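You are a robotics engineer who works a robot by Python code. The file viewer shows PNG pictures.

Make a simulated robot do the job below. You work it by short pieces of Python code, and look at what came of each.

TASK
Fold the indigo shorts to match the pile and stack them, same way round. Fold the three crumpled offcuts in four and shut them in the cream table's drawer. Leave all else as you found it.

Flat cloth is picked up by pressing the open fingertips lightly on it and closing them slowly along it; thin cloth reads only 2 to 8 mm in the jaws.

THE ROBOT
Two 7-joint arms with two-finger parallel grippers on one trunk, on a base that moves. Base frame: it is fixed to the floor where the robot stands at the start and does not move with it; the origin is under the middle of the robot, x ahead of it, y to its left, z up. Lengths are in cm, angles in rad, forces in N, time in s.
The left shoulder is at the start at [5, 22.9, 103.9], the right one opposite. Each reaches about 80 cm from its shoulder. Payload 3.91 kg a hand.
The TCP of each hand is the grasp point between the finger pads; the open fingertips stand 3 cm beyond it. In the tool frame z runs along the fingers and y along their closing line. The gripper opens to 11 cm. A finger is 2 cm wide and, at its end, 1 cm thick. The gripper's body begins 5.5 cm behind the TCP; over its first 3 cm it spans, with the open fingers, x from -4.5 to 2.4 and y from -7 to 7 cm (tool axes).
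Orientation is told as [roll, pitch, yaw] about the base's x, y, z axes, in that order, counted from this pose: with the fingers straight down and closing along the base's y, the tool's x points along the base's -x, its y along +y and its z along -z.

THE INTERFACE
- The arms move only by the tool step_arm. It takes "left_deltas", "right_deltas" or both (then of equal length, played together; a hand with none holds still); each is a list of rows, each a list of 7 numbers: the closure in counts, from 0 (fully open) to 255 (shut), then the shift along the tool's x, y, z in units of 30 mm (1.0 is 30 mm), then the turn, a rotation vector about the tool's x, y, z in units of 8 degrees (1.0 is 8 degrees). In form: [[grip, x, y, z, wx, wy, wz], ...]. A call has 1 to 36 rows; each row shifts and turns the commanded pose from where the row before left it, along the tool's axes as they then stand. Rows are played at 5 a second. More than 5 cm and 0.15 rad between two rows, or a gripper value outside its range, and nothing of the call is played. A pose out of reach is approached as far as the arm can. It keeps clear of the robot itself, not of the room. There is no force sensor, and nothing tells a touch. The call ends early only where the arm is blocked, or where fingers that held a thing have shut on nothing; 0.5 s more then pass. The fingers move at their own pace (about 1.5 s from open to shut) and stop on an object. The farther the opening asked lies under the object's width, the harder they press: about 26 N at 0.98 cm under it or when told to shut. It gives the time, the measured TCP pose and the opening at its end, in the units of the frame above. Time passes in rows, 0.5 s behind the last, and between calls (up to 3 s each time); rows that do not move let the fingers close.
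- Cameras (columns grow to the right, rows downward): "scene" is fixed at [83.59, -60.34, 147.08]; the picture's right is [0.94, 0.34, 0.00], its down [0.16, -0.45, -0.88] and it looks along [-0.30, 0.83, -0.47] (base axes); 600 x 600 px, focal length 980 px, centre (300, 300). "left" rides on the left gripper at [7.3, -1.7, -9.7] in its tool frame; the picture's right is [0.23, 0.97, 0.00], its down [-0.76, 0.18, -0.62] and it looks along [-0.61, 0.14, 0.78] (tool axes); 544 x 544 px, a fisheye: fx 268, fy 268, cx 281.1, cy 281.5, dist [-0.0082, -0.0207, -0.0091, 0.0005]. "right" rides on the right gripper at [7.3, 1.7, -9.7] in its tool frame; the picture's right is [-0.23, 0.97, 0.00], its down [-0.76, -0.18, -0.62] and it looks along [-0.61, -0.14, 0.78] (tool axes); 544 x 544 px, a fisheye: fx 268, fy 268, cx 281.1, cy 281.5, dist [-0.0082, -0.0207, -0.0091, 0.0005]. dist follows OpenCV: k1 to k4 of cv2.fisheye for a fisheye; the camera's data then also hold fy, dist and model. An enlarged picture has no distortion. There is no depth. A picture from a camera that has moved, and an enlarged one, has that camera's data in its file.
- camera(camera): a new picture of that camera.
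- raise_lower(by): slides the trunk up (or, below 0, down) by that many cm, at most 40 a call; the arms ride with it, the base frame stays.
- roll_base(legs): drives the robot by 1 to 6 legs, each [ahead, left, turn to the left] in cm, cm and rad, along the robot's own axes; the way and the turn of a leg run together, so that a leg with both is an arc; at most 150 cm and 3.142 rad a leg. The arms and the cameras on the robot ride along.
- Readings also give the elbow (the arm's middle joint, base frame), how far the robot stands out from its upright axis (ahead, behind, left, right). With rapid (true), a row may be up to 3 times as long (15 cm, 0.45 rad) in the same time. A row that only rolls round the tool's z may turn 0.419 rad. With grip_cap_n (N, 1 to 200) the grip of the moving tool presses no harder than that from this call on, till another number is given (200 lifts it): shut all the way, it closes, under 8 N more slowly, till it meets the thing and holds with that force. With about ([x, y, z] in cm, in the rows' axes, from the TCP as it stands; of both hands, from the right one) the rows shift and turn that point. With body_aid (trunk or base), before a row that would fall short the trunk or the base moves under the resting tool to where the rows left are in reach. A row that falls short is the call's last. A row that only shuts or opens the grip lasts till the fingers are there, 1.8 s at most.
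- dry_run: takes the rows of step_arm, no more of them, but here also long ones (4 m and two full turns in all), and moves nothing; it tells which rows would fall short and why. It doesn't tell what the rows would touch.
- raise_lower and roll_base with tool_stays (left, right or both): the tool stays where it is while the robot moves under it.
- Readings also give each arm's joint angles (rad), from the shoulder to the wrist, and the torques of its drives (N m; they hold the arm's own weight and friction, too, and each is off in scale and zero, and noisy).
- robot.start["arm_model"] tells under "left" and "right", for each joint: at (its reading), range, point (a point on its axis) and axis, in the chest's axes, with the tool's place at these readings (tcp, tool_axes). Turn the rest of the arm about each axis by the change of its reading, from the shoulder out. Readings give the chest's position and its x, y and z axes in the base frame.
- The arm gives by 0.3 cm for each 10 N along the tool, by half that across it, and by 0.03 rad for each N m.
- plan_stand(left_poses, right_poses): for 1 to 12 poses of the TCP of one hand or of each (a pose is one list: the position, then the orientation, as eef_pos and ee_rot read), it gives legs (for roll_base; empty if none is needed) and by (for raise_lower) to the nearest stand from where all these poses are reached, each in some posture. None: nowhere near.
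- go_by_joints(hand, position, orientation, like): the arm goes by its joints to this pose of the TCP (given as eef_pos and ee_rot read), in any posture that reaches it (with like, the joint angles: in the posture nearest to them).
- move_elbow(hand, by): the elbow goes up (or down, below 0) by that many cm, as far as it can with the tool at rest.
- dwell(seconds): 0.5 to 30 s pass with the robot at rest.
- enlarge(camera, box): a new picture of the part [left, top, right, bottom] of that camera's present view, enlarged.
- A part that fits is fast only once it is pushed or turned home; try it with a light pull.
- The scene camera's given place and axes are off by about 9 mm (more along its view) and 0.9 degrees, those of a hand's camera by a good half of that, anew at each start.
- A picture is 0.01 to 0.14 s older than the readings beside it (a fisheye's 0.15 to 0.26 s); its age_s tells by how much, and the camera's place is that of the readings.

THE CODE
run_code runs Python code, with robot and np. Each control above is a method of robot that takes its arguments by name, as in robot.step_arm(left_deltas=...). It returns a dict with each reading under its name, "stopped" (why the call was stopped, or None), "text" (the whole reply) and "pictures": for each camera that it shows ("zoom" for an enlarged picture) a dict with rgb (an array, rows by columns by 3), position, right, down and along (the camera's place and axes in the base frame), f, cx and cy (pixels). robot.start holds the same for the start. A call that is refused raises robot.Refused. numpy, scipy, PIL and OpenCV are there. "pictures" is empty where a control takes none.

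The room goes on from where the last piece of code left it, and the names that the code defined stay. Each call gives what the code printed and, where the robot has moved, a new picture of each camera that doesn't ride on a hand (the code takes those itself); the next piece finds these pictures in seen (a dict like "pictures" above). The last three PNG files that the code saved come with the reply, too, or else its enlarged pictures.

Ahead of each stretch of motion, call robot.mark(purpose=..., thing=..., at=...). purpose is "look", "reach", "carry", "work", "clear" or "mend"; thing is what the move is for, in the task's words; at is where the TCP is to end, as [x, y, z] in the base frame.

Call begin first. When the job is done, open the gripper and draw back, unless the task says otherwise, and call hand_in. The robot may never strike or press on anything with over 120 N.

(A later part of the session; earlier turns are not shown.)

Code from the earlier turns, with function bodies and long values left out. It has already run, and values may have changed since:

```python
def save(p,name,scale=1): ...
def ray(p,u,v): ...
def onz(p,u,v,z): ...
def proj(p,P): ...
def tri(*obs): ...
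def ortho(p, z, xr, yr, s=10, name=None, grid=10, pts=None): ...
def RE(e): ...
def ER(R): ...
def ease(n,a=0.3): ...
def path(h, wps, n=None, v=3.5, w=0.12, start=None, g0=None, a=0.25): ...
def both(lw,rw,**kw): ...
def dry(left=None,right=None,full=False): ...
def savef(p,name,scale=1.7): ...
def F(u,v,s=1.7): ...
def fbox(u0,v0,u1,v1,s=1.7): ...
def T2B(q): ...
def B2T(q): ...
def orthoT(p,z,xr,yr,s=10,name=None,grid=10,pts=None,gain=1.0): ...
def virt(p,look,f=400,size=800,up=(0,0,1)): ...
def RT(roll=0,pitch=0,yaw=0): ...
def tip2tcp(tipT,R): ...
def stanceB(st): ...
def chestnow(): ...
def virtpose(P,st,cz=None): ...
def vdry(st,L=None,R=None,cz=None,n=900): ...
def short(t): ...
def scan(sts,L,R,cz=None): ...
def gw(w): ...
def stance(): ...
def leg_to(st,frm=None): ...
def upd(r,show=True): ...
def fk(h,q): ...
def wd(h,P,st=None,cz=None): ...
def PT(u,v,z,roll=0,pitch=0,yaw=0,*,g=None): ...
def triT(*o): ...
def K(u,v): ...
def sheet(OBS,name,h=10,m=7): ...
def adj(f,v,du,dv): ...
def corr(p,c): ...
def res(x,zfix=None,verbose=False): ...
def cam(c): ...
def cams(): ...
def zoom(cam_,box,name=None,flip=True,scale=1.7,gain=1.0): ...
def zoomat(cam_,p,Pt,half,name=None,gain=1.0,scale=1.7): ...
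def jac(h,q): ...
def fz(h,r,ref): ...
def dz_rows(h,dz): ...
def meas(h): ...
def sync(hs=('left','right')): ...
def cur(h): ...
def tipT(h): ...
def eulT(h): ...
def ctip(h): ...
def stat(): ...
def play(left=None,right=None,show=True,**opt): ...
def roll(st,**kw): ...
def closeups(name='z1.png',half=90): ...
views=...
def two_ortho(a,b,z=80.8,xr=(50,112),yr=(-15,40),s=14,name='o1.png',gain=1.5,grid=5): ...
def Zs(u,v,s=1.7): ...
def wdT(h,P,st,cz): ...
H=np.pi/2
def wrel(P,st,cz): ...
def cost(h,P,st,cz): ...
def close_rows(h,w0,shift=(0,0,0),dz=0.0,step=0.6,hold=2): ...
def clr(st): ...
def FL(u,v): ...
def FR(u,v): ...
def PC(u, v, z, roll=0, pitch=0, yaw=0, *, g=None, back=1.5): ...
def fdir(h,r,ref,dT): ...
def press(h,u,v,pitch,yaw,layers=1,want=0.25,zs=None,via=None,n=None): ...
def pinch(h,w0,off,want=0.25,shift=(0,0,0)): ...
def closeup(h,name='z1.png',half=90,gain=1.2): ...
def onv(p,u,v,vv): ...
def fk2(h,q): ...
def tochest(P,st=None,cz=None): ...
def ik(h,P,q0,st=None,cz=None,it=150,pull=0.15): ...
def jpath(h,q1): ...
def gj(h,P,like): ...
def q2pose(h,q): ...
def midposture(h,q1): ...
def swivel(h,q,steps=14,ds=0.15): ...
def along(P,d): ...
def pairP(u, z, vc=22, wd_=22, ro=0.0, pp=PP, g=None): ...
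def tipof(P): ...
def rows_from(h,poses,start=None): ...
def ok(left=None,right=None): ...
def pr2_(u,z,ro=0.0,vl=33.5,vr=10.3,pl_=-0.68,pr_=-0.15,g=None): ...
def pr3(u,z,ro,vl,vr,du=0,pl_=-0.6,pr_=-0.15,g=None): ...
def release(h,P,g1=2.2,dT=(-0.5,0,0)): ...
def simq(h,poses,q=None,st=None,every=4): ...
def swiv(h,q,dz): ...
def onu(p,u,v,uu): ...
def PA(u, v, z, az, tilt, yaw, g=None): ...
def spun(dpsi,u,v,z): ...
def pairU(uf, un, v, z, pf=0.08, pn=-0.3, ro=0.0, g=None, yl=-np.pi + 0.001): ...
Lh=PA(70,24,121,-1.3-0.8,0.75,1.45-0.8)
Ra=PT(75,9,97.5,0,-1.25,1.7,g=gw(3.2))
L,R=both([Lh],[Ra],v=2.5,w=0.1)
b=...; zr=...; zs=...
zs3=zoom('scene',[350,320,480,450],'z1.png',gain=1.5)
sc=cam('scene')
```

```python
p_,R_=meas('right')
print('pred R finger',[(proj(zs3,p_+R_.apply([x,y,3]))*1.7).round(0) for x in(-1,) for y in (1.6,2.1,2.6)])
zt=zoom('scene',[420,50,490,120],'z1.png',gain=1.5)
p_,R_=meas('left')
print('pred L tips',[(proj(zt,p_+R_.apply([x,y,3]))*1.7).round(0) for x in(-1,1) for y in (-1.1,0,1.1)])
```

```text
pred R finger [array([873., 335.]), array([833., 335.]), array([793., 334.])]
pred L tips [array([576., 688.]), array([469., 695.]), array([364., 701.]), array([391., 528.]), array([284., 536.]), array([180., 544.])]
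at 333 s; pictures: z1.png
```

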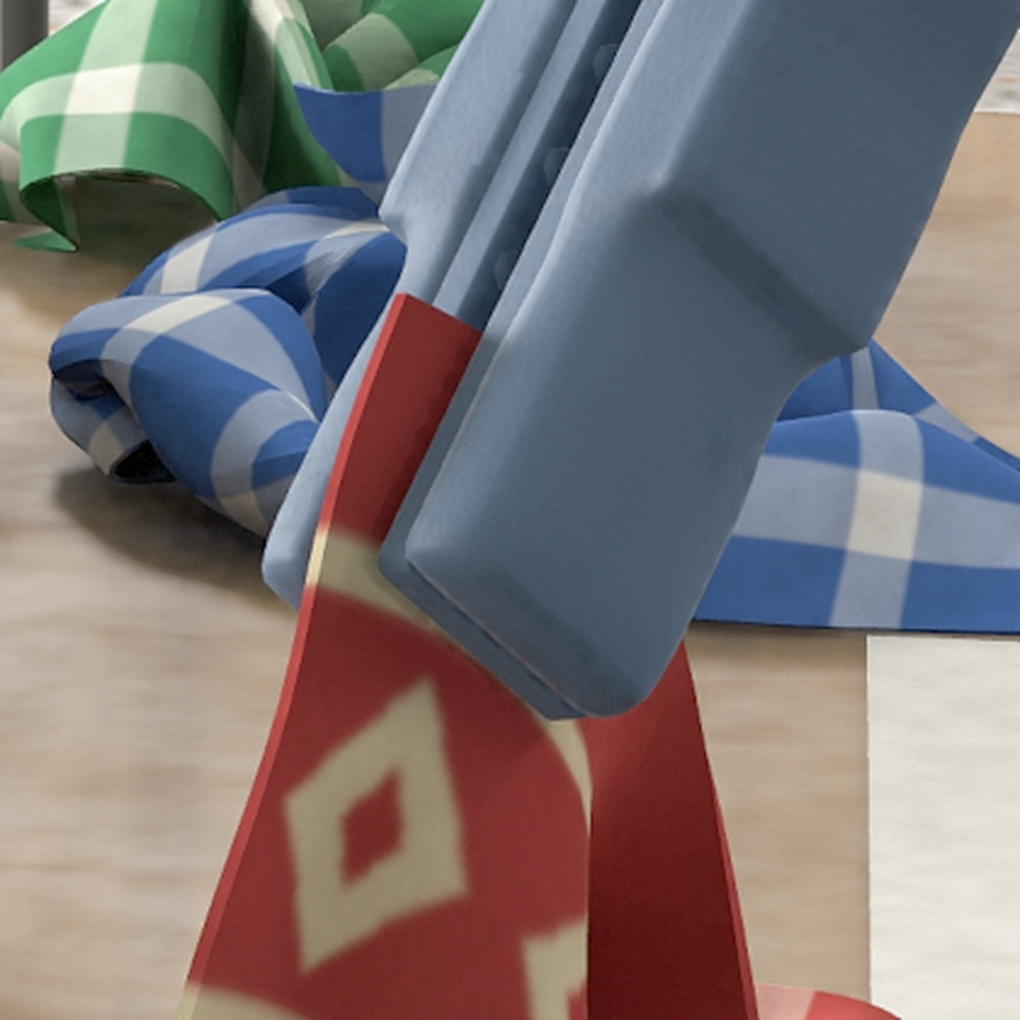

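```python
k=6.0; of=np.array([5.0,7.0])*k
def S2(u,v): return Zs(u-of[0],v-of[1])
c1,_=triT((zs,*S2(443,897)),(zr,*F(547,350))); print('c1',c1,_)
s1,_=triT((zs,*S2(487,876)),(zr,*F(600,368))); print('c1 stripe',s1,_)
print('c1 bump',triT((zs,*S2(511,865)),(zr,*F(626,374))))
print('dia2',triT((zs,*S2(491,676)),(zr,*F(560,222))))
azR=1.3; d=np.array([np.cos(azR),np.sin(azR),0])
PRg=PT(*(c1+2.2*d+[0,0,1.0]),0,-1.3,azR,g=gw(3.0)); PRa=along(PRg,-5.5)
R=path('right',[PRa],v=2.0,w=0.08)
if ok(right=R):
    play(right=R); zr1=zr; b=cam('right')
    zr=zoomat('right',b,c1,70,'z2.png',gain=1.6); zs=zoom('scene',[390,220,560,390],'z1.png',gain=1.7)
```

```text
c1 [73.18 21.71 97.45] [0.09, 0.09]
c1 stripe [73.97 23.41 97.07] [0.06, 0.06]
c1 bump (array([74.41, 24.23, 96.91]), [0.05, 0.05])
dia2 (array([ 73.75,  25.42, 100.2 ]), [0.03, 0.03])
every row is in reach
t 335.0 stopped None stance [27.963 14.567 -0.12 ] cz 103.66
  left tip [ 70.    24.1  121.06] off [0.   0.1  0.06] rpy [-0.34  0.68  0.53] w 0.18 elb [ 58.  52. 120.] q [ 2.24  0.66 -1.56  1.13  2.7  -1.88  1.72]
  right tip [72.44 18.78 99.91] off [ 0.09  0.05 -0.01] rpy [ 0.02 -1.3   1.28] w 3.18 elb [ 54. -29. 106.] q [ 1.65  0.64 -1.59  1.96  2.03 -0.3  -0.4 ]
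at 335 s; pictures: scene, z2.png, z1.png
```

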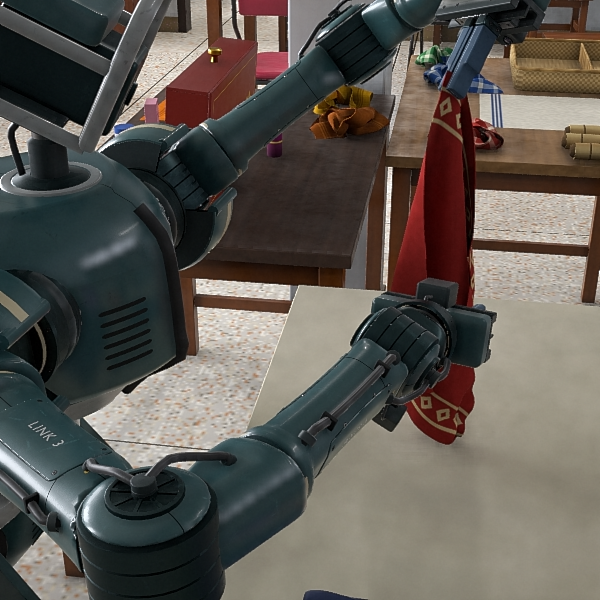

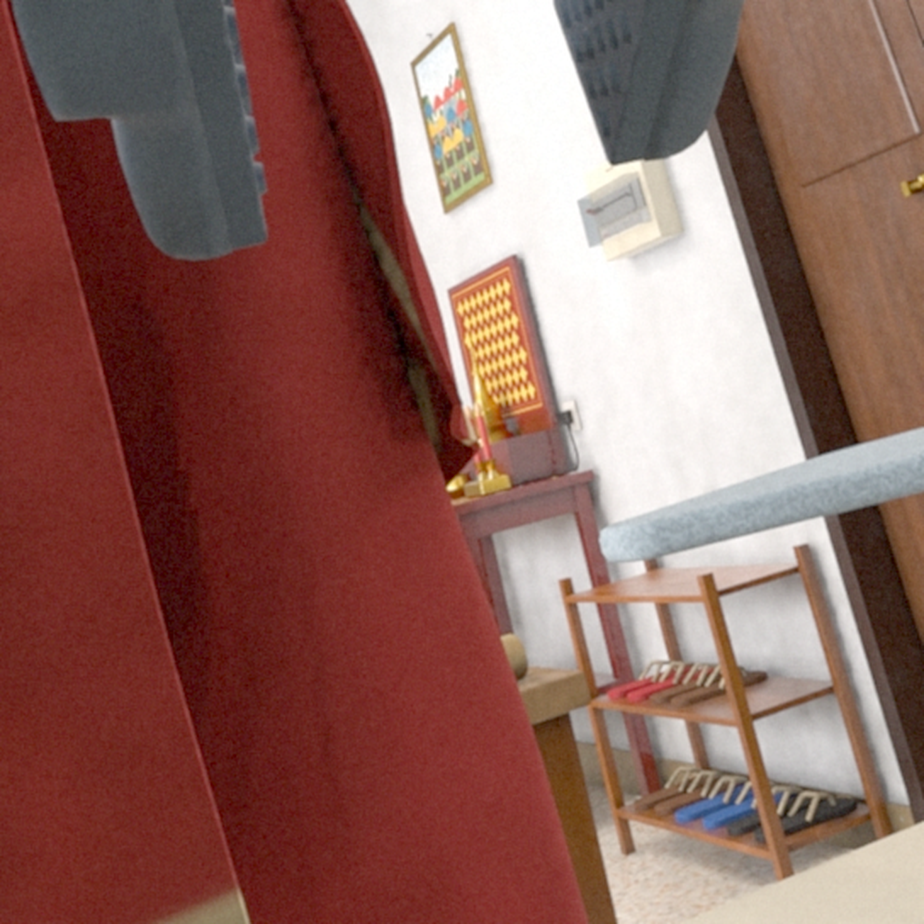

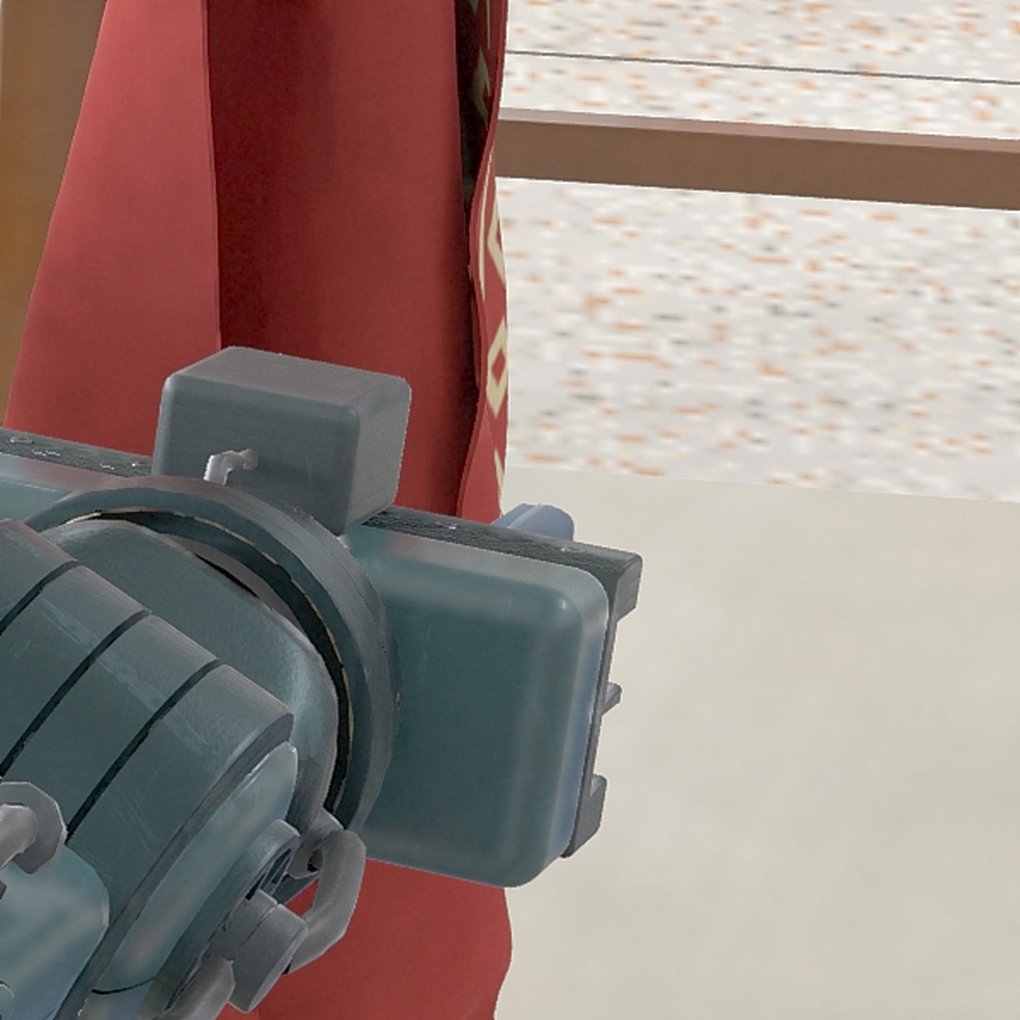

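```python
print('c1',triT((zr1,*F(547,350)),(zr,*F(452,428))),'bump',triT((zr1,*F(626,374)),(zr,*F(477,447))))
print('cam',B2T(zr['position']), 'pred c1',(543-proj(zr,T2B(c1)))*1.7)
for px in [(452,428),(392,150),(300,40),(400,350),(440,480)]:
    print(px,[onv(zr,*F(*px),vv) for vv in (21.7,23.5,26)])
```

```text
c1 (array([73.22, 21.99, 97.3 ]), [0.19, 0.19]) bump (array([74.44, 24.6 , 96.91]), [0.04, 0.04])
cam [67.24517973  6.01217932 96.83476285] pred c1 [452.54436395 393.60751906]
(452, 428) [array([73.1, 21.7, 97.1]), array([73.7, 23.5, 97.1]), array([74.7, 26. , 97.2])]
(392, 150) [array([ 73.1,  21.7, 100.2]), array([ 73.8,  23.5, 100.6]), array([ 74.7,  26. , 101.1])]
(300, 40) [array([ 72.3,  21.7, 101.7]), array([ 72.8,  23.5, 102.2]), array([ 73.6,  26. , 103. ])]
(400, 350) [array([72.7, 21.7, 98. ]), array([73.3, 23.5, 98.2]), array([74.2, 26. , 98.3])]
(440, 480) [array([72.8, 21.7, 96.6]), array([73.5, 23.5, 96.6]), array([74.3, 26. , 96.6])]
at 335 s; pictures: none, as the robot has not moved
```

```python
c1=np.array([73.2,21.95,97.3]); azR=1.17; d=np.array([np.cos(azR),np.sin(azR),0]); nn=np.array([d[1],-d[0],0])
PRg=PT(*(c1+2.2*d+0.7*nn+[0,0,0.95]),0,-1.35,azR,g=gw(2.4))
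R=path('right',[along(PRg,-3.6),PRg],v=1.3)
if ok(right=R):
    play(right=R); zr=closeup('right','z2.png',half=75,gain=1.7)
```

```text
every row is in reach
t 336.7 stopped None stance [27.951 14.559 -0.12 ] cz 103.69
  left tip [ 69.99  24.09 121.07] off [-0.01  0.09  0.07] rpy [-0.34  0.68  0.53] w 0.18 elb [ 58.  52. 120.] q [ 2.24  0.66 -1.56  1.14  2.7  -1.88  1.72]
  right tip [74.74 23.75 98.23] off [ 0.04  0.05 -0.02] rpy [ 0.01 -1.35  1.15] w 2.48 elb [ 56. -20. 117.] q [ 2.07  0.33 -2.15  1.92  2.14  0.3  -0.18]
at 338 s; pictures: scene, z2.png
```

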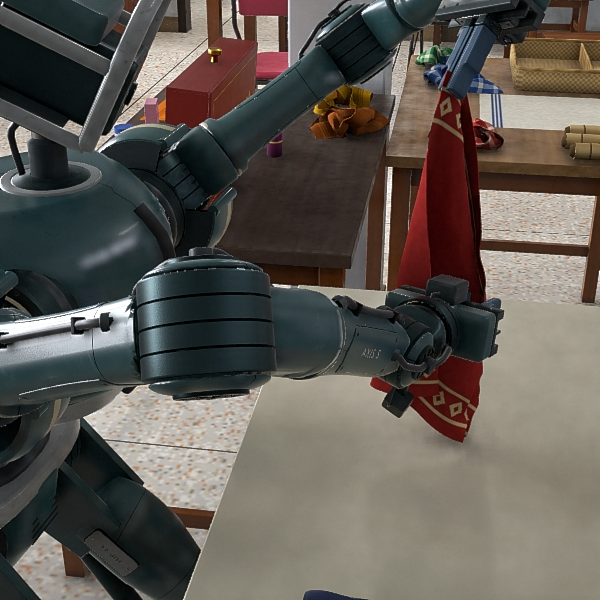

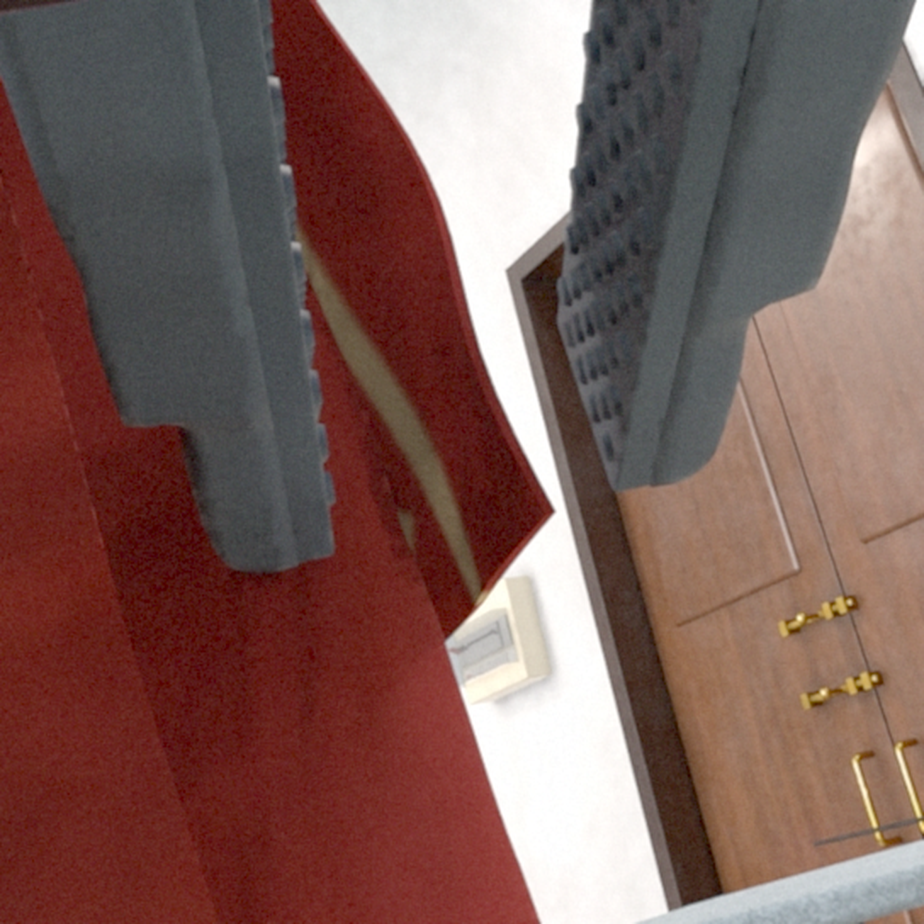

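```python
zs=zoom('scene',[430,230,530,330],'z1.png',gain=1.7)
p_,R_=meas('right')
print('pred tips',[(proj(zs,p_+R_.apply([-1,y,3]))*1.7+np.array([5,7])*10.2).round(0) for y in (1.24,-1.24,-2.24)])
def toolc(h,X):
    p_,R_=meas(h); return (R_.inv().apply(X-p_)-[0,0,3]).round(2)
for px in [(553,512),(480,360),(440,200),(320,0),(478,600)]:
    d_=ray(zr,*F(*px)); o=np.array(zr['position']); out=[]
    for dz in (-2,-1,0,1):
        t=((3+dz)-R_.inv().apply(o-p_)[2])/R_.inv().apply(d_)[2]; X=o+d_*t
        out.append((dz,toolc('right',X)[:2].tolist(),(proj(zs,X)*1.7+np.array([5,7])*10.2).round(0).tolist()))
    print(px,out)
```

```text
pred tips [array([415., 657.]), array([628., 712.]), array([716., 735.])]
(553, 512) [(-2, [1.91, -0.29], [432.0, 983.0]), (-1, [1.46, -0.47], [489.0, 929.0]), (0, [1.01, -0.66], [546.0, 876.0]), (1, [0.55, -0.84], [602.0, 823.0])]
(480, 360) [(-2, [0.49, -0.07], [435.0, 851.0]), (-1, [-0.1, -0.23], [493.0, 786.0]), (0, [-0.69, -0.39], [550.0, 720.0]), (1, [-1.28, -0.55], [606.0, 656.0])]
(440, 200) [(-2, [-1.19, -0.11], [465.0, 703.0]), (-1, [-1.94, -0.28], [526.0, 623.0]), (0, [-2.69, -0.44], [586.0, 545.0]), (1, [-3.44, -0.61], [646.0, 467.0])]
(320, 0) [(-2, [-3.87, 0.49], [455.0, 447.0]), (-1, [-4.89, 0.38], [516.0, 344.0]), (0, [-5.9, 0.28], [575.0, 241.0]), (1, [-6.91, 0.17], [634.0, 140.0])]
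(478, 600) [(-2, [2.46, 0.42], [361.0, 1014.0]), (-1, [2.06, 0.31], [412.0, 963.0]), (0, [1.66, 0.2], [462.0, 913.0]), (1, [1.26, 0.09], [512.0, 863.0])]
at 338 s; pictures: z1.png
```

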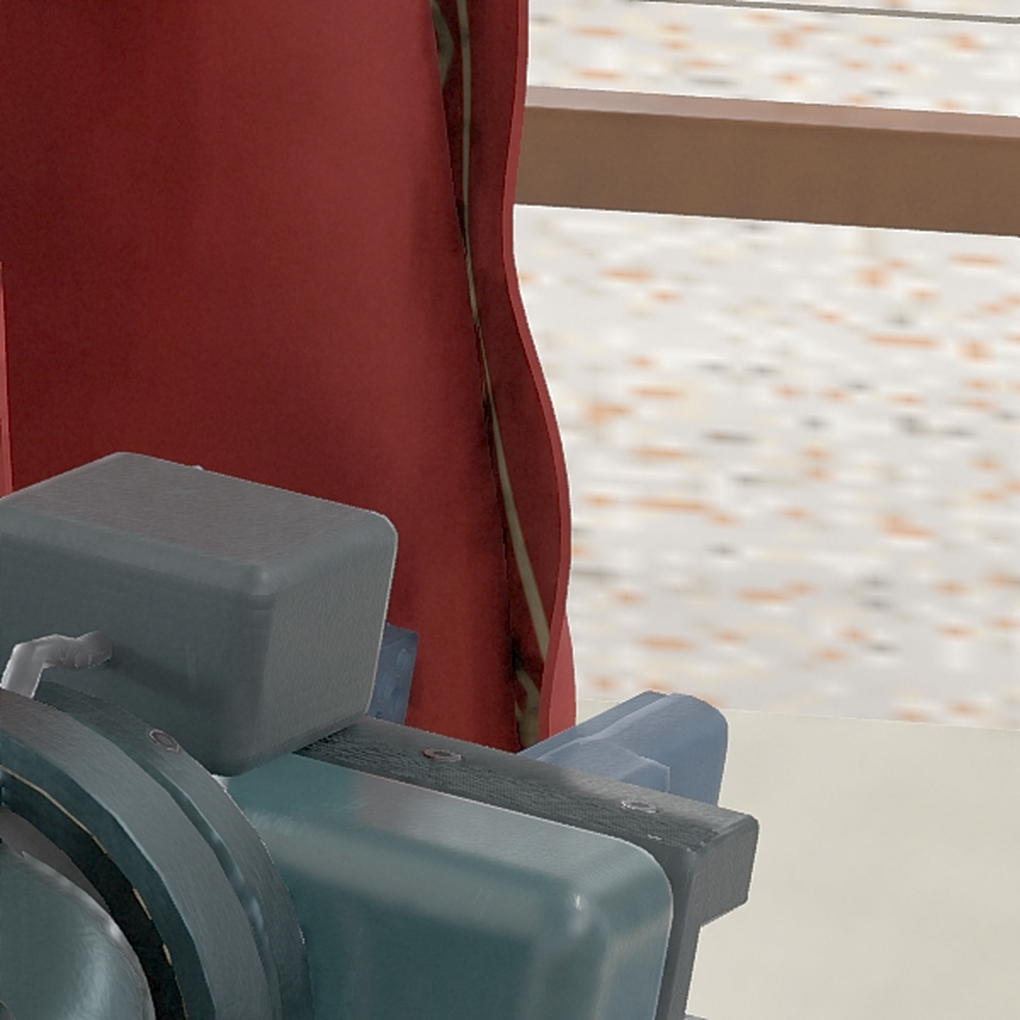

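```python
t0=tipT('right')
PRg=PT(*(t0+0.9*nn+1.2*d+[0,0,0.05]),0,-1.35,1.5,g=gw(2.4))
R=path('right',[PT(*(t0+0.8*nn+0.2*d),0,-1.35,1.35),PRg],n=6)
if ok(right=R):
    play(right=R); zr=closeup('right','z2.png',half=75,gain=1.7); zs=zoom('scene',[430,230,530,330],'z1.png',gain=1.7)
```

```text
every row is in reach
t 339.2 stopped None stance [27.951 14.559 -0.12 ] cz 103.74
  left tip [ 69.99  24.09 121.07] off [-0.01  0.09  0.07] rpy [-0.34  0.68  0.53] w 0.18 elb [ 58.  52. 120.] q [ 2.24  0.66 -1.56  1.14  2.7  -1.88  1.72]
  right tip [76.04 24.49 98.31] off [ 0.01 -0.01  0.03] rpy [-0.01 -1.35  1.51] w 2.48 elb [ 58. -21.  97.] q [ 1.3   0.35 -1.23  1.57  2.13 -0.66 -0.82]
at 341 s; pictures: scene, z2.png, z1.png
```

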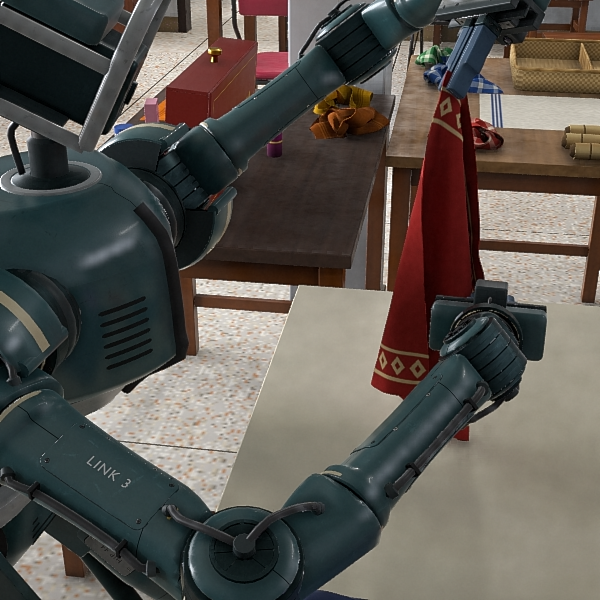

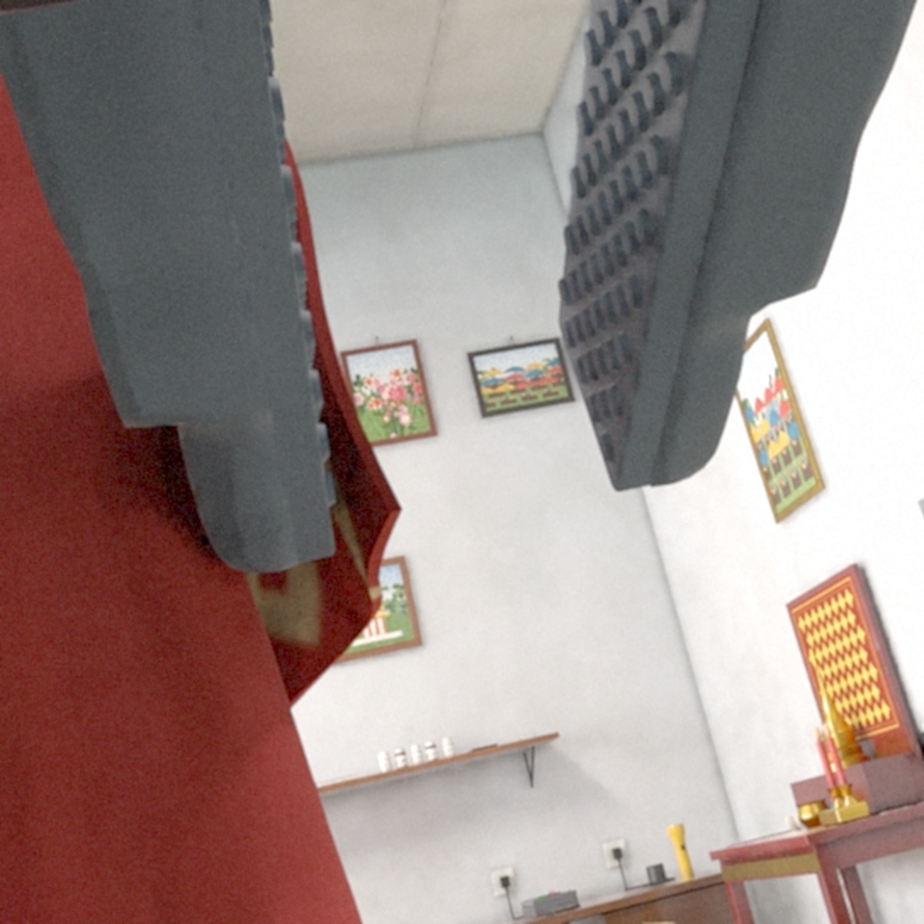

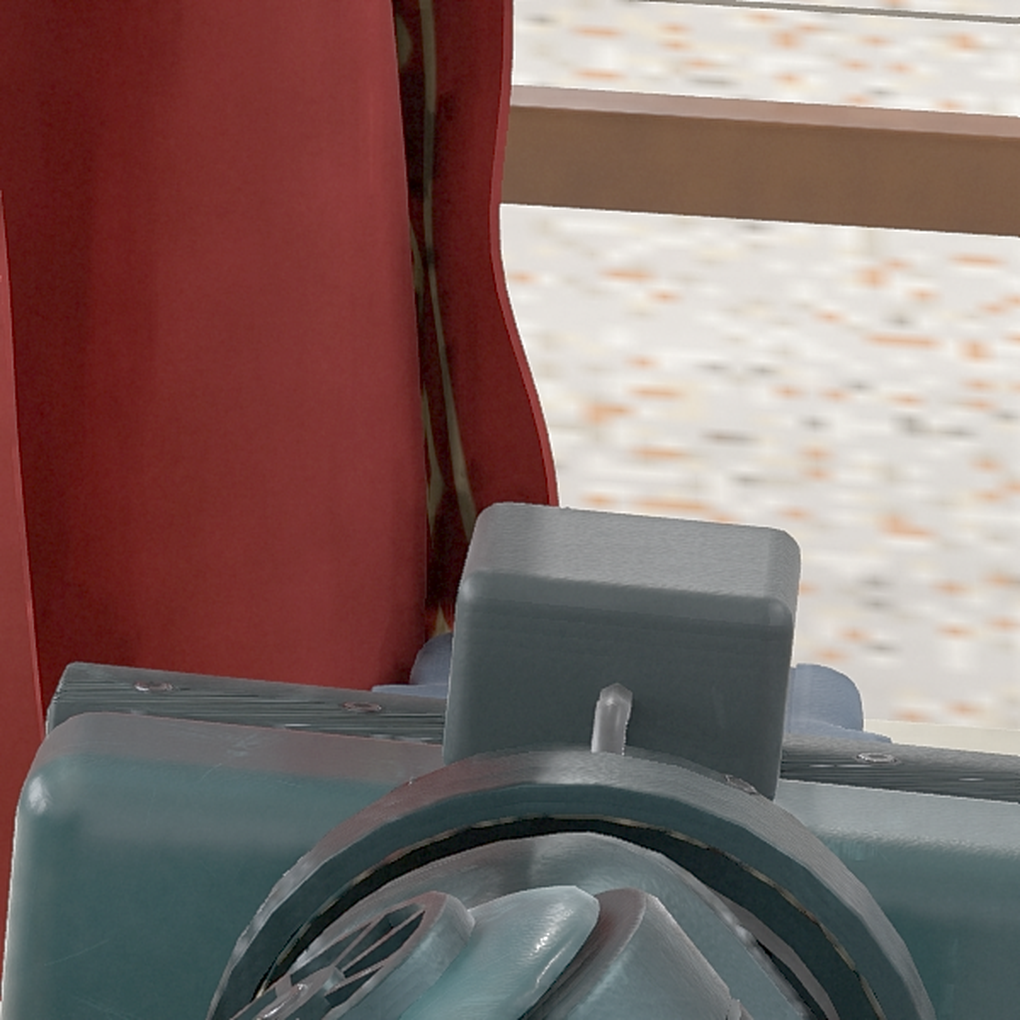

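```python
t0=tipT('right')
PRg=PT(*(t0+[0.05,1.15,0.0]),0,-1.35,1.55,g=gw(2.4))
R=path('right',[PRg],n=3)
play(right=R,show=False); zr=closeup('right','z1.png',half=75,gain=1.7)
play(right=close_rows('right',2.4,shift=(-0.7,0,0),step=0.6,hold=2)); zr=closeup('right','z2.png',half=75,gain=1.7)
```

```text
t 346.7 stopped None stance [27.951 14.559 -0.12 ] cz 103.74
  left tip [ 69.99  24.1  121.07] off [-0.01  0.1   0.07] rpy [-0.34  0.68  0.53] w 0.18 elb [ 58.  52. 120.] q [ 2.24  0.66 -1.56  1.14  2.7  -1.88  1.72]
  right tip [75.46 25.67 98.28] off [ 0.07  0.02 -0.03] rpy [-0.01 -1.35  1.56] w 0.18 elb [ 58. -20.  96.] q [ 1.3   0.3  -1.22  1.54  2.15 -0.7  -0.85]
at 348 s; pictures: scene, z1.png, z2.png
```

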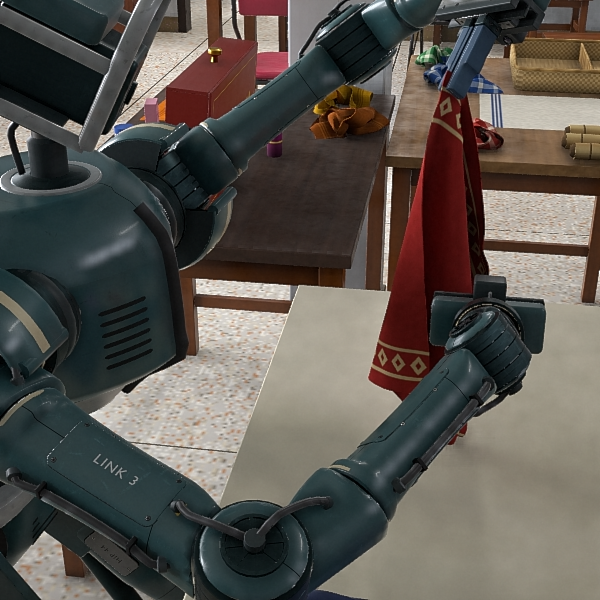

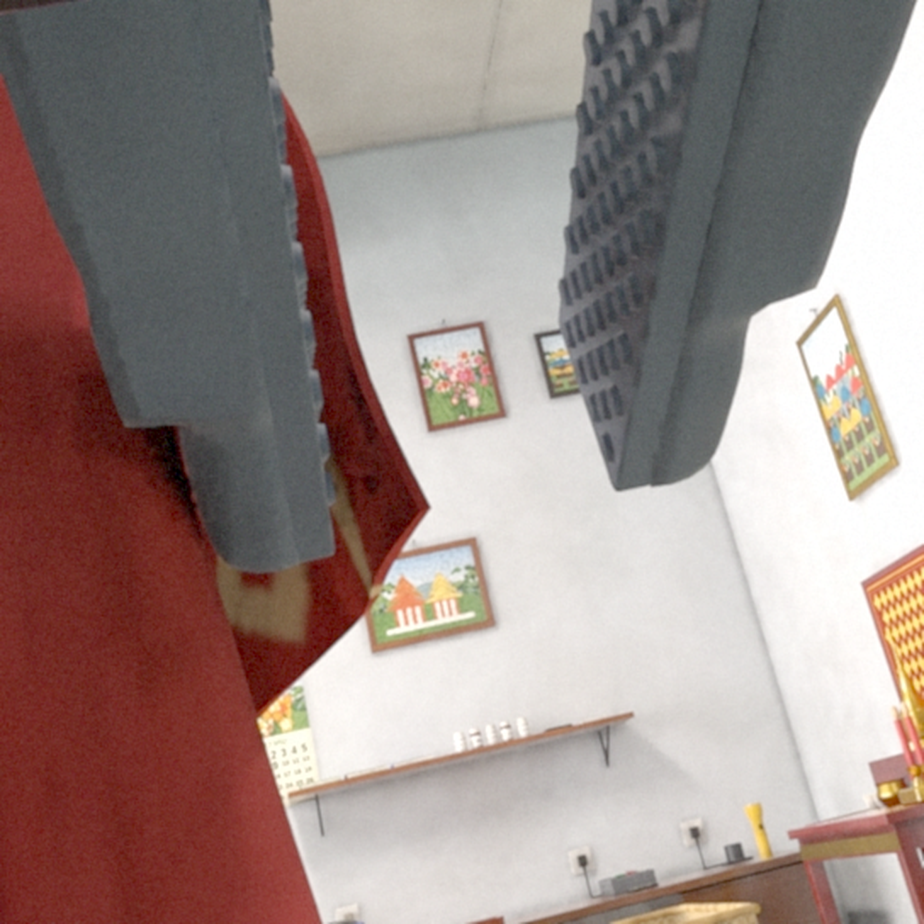

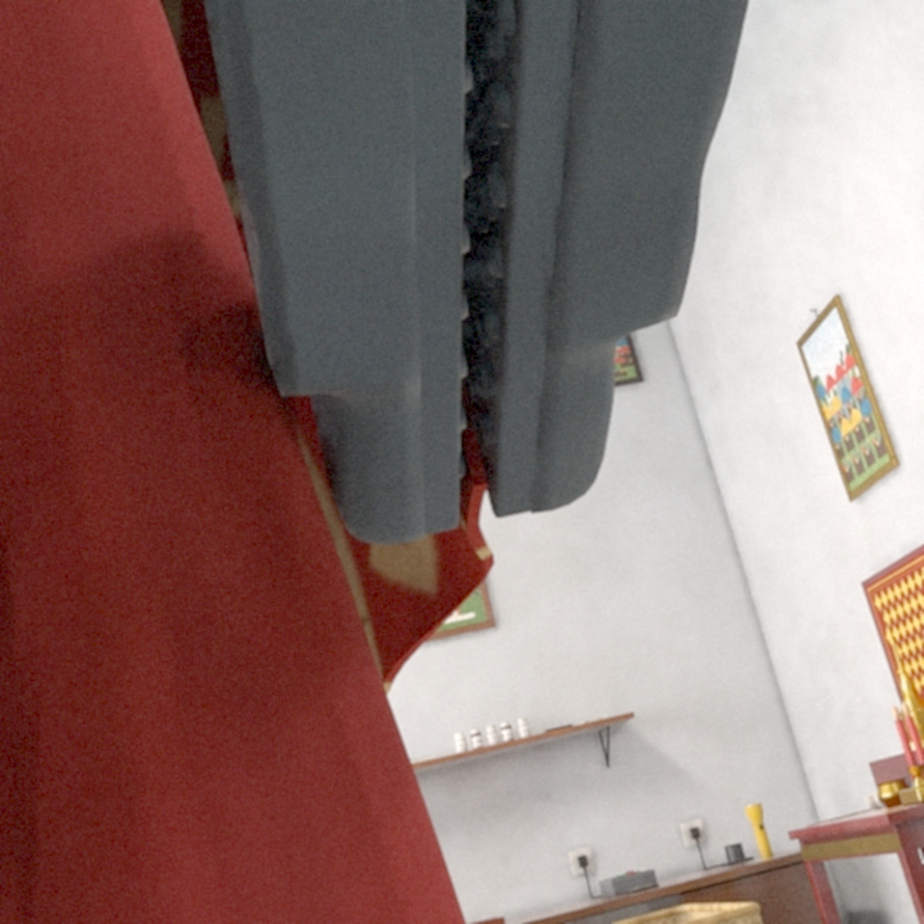

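```python
def pr4(u,z,ro=0.0,vl=34.0,vr=9.9,dzr=1.0,dur=0.0,pl_=-0.08,pr_=-0.08,g=None):
    # both hands upright on the border's corners; ro>0 leans the wrists toward +u
    return PT(u,vl,z,-ro,pl_,-H,g=g),PT(u+dur,vr,z+dzr,ro,pr_,H,g=g)
Ls,Rs=pr4(61,116,-0.4,pl_=-0.15,pr_=-0.2)
L,R=both([PA(68,29,120,-0.9,0.45,-0.5),Ls],[PT(72,16,105,0,-0.85,H),Rs],v=2.5,w=0.12)
print(len(L),[round(float(np.linalg.norm(tipof(l_)-tipof(r_))),1) for l_,r_ in zip(L,R)])
rest=[pr4(59.5,113,-0.35),pr4(71,102.5,0.0),pr4(83,94.5,0.2),pr4(68,88.5,0),pr4(61,81.7,-0.2,dzr=0)]
print(robot.dry_run(left_deltas=rows_from('left',L+[x[0] for x in rest]),right_deltas=rows_from('right',R+[x[1] for x in rest]))['text'][:800])
```

```text
28 [23.2, 22.9, 22.5, 22.0, 21.5, 20.9, 20.4, 20.0, 19.7, 19.5, 19.4, 19.3, 19.4, 19.4, 19.6, 19.8, 20.0, 20.4, 20.7, 21.1, 21.6, 22.1, 22.6, 23.0, 23.4, 23.7, 24.0, 24.1]
left hand would fall short: row 33 (row 33: joint 4 at its end (1 is at the shoulder); short by 1.6 cm and 0.035 rad; the last pose is in reach with the trunk moved by -10.0 cm; with body_aid the robot looks for a place from which the rows are in reach)
at 350 s; pictures: scene
```

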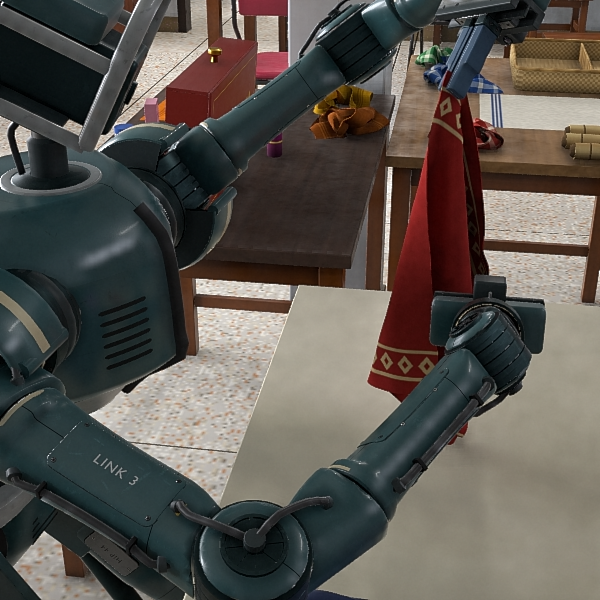

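```python
kw=dict(vl=29.0,vr=4.9)
Ls,Rs=pr4(64,116,-0.4,pl_=-0.15,pr_=-0.2,**kw)
L,R=both([PA(68.5,26,120,-0.9,0.45,-0.5),Ls],[PT(72,13,105,0,-0.85,H),Rs],v=2.5,w=0.12)
print(len(L),max(round(float(np.linalg.norm(tipof(l_)-tipof(r_))),1) for l_,r_ in zip(L,R)))
rest=[pr4(62.5,113,-0.35,**kw),pr4(74,102.5,-0.1,**kw),pr4(86,94.5,-0.05,**kw),pr4(71,88.5,0,**kw),pr4(64,81.7,-0.15,dzr=0,**kw)]
t=robot.dry_run(left_deltas=rows_from('left',L+[x[0] for x in rest]),right_deltas=rows_from('right',R+[x[1] for x in rest]))['text'][:800]; print(t)
if 'every row' in t:
    robot.mark(purpose='work',thing='red offcut, spread between the hands',at=[float(x) for x in Rs[0]])
    play(L,R); a,b=views(); zs=zoom('scene',[280,100,600,480],'z1.png',gain=1.4)
```

```text
28 24.1
every row is in reach
t 355.7 stopped None stance [27.951 14.559 -0.12 ] cz 103.69
  left tip [ 63.92  29.06 116.03] off [-0.08  0.06  0.03] rpy [ 0.4  -0.16 -1.57] w 0.18 elb [ 52.  58. 120.] q [ 2.43  0.88 -1.38  1.92  2.09 -1.86 -0.22]
  right tip [ 63.99   4.99 117.01] off [-0.01  0.09  0.01] rpy [-0.4  -0.2   1.57] w 0.18 elb [ 48. -25. 123.] q [ 2.33  0.52 -1.33  1.72  2.04 -1.7  -0.27]
at 358 s; pictures: scene, v.png, z1.png
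```

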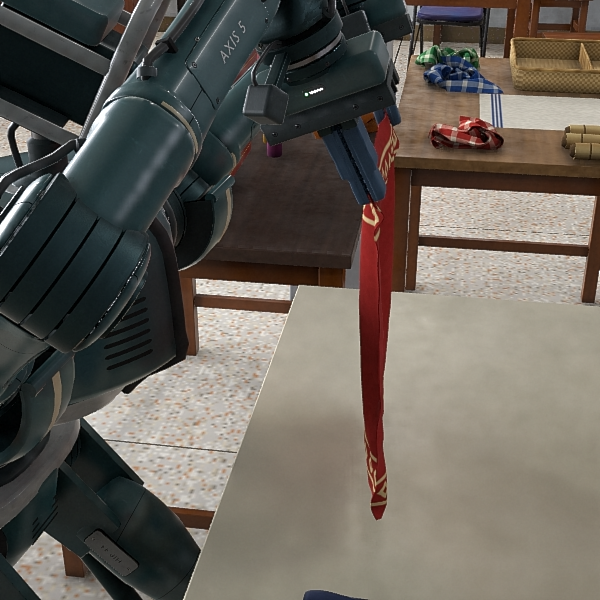

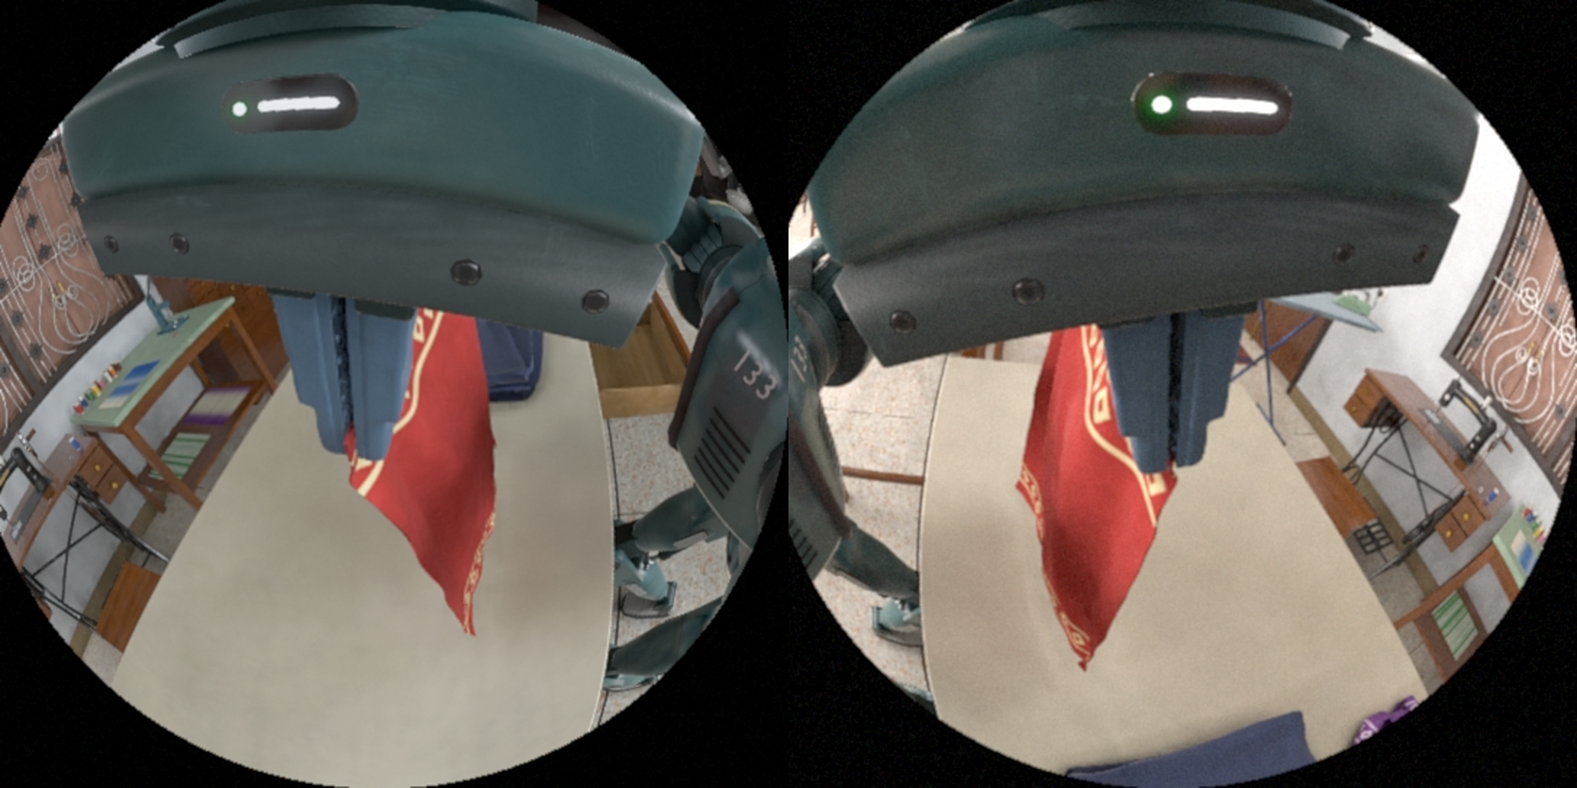

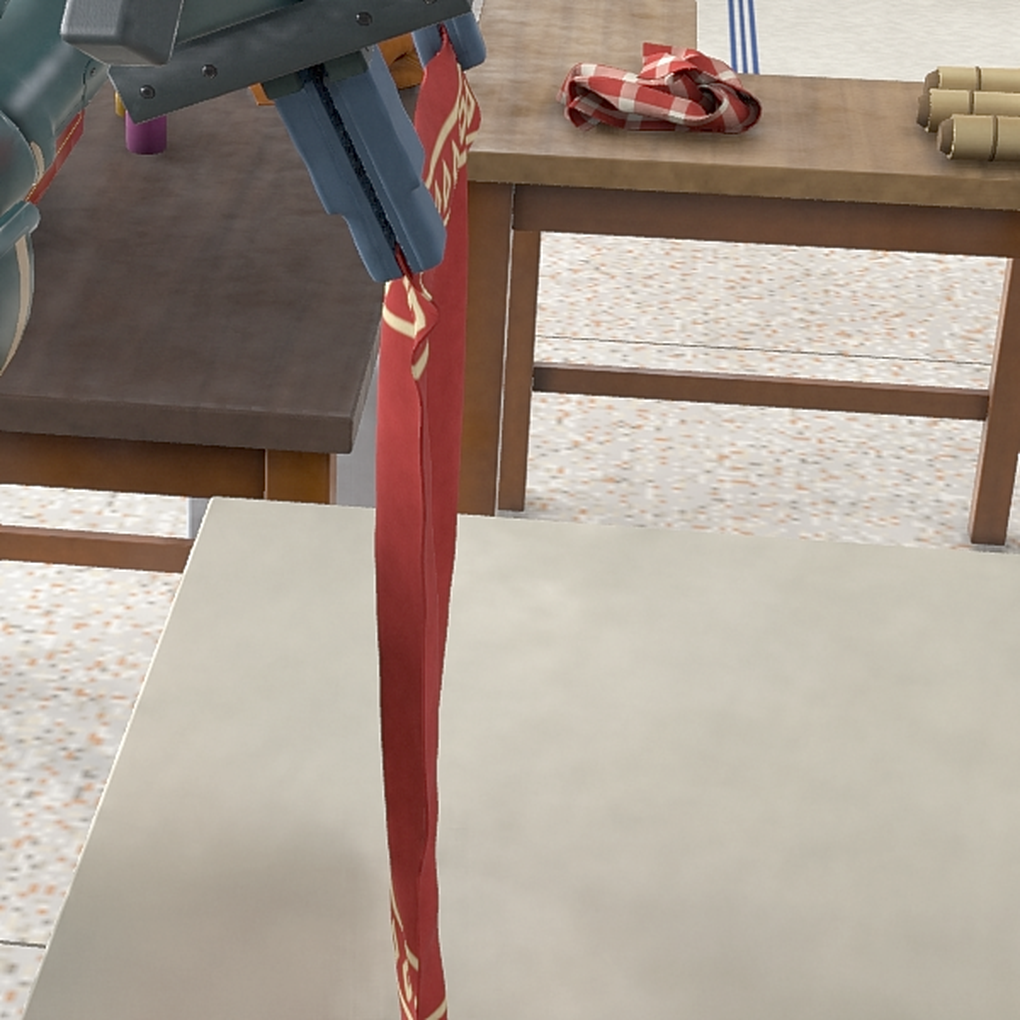

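```python
print('bottom corners',triT((a,*FL(474,635)),(b,*FR(1017,486))),triT((a,*FL(495,445)),(b,*FR(1085,668))))
W_=[pr4(62.3,113,-0.38,**kw),pr4(63.6,110.2,-0.33,**kw),pr4(74,101.8,-0.15,**kw),pr4(86,94.3,-0.03,**kw)]
L,R=both([x[0] for x in W_],[x[1] for x in W_],v=2.4)
robot.mark(purpose='work',thing='red offcut, first fold',at=[float(x) for x in W_[-1][1][0]])
if ok(L,R):
    play(L,R); a,b=views(); sc=cam('scene')
    two_ortho(a,b,z=80.3,xr=(52,92),yr=(-5,38),s=18)
    orthoT(sc,80.3,(52,92),(-5,38),s=18,name='o2.png',grid=5,gain=1.3)
```

```text
bottom corners (array([63.14, 28.58, 82.84]), [1.08, 1.08]) (array([65.66,  2.81, 84.47]), [0.46, 0.46])
every row is in reach
t 362.2 stopped None stance [27.942 14.561 -0.12 ] cz 103.72
  left tip [85.98 29.05 94.37] off [-0.02  0.05  0.07] rpy [ 0.03 -0.09 -1.57] w 0.18 elb [ 63.  50. 111.] q [ 1.87  0.62 -1.66  1.27  1.82 -1.64 -0.79]
  right tip [85.93  4.9  95.21] off [-0.07  0.   -0.09] rpy [-0.03 -0.08  1.57] w 0.18 elb [ 60. -12. 112.] q [ 1.84  0.06 -1.63  0.78  1.84 -1.66 -0.95]
at 362 s; pictures: scene, v.png, o1.png, o2.png
```

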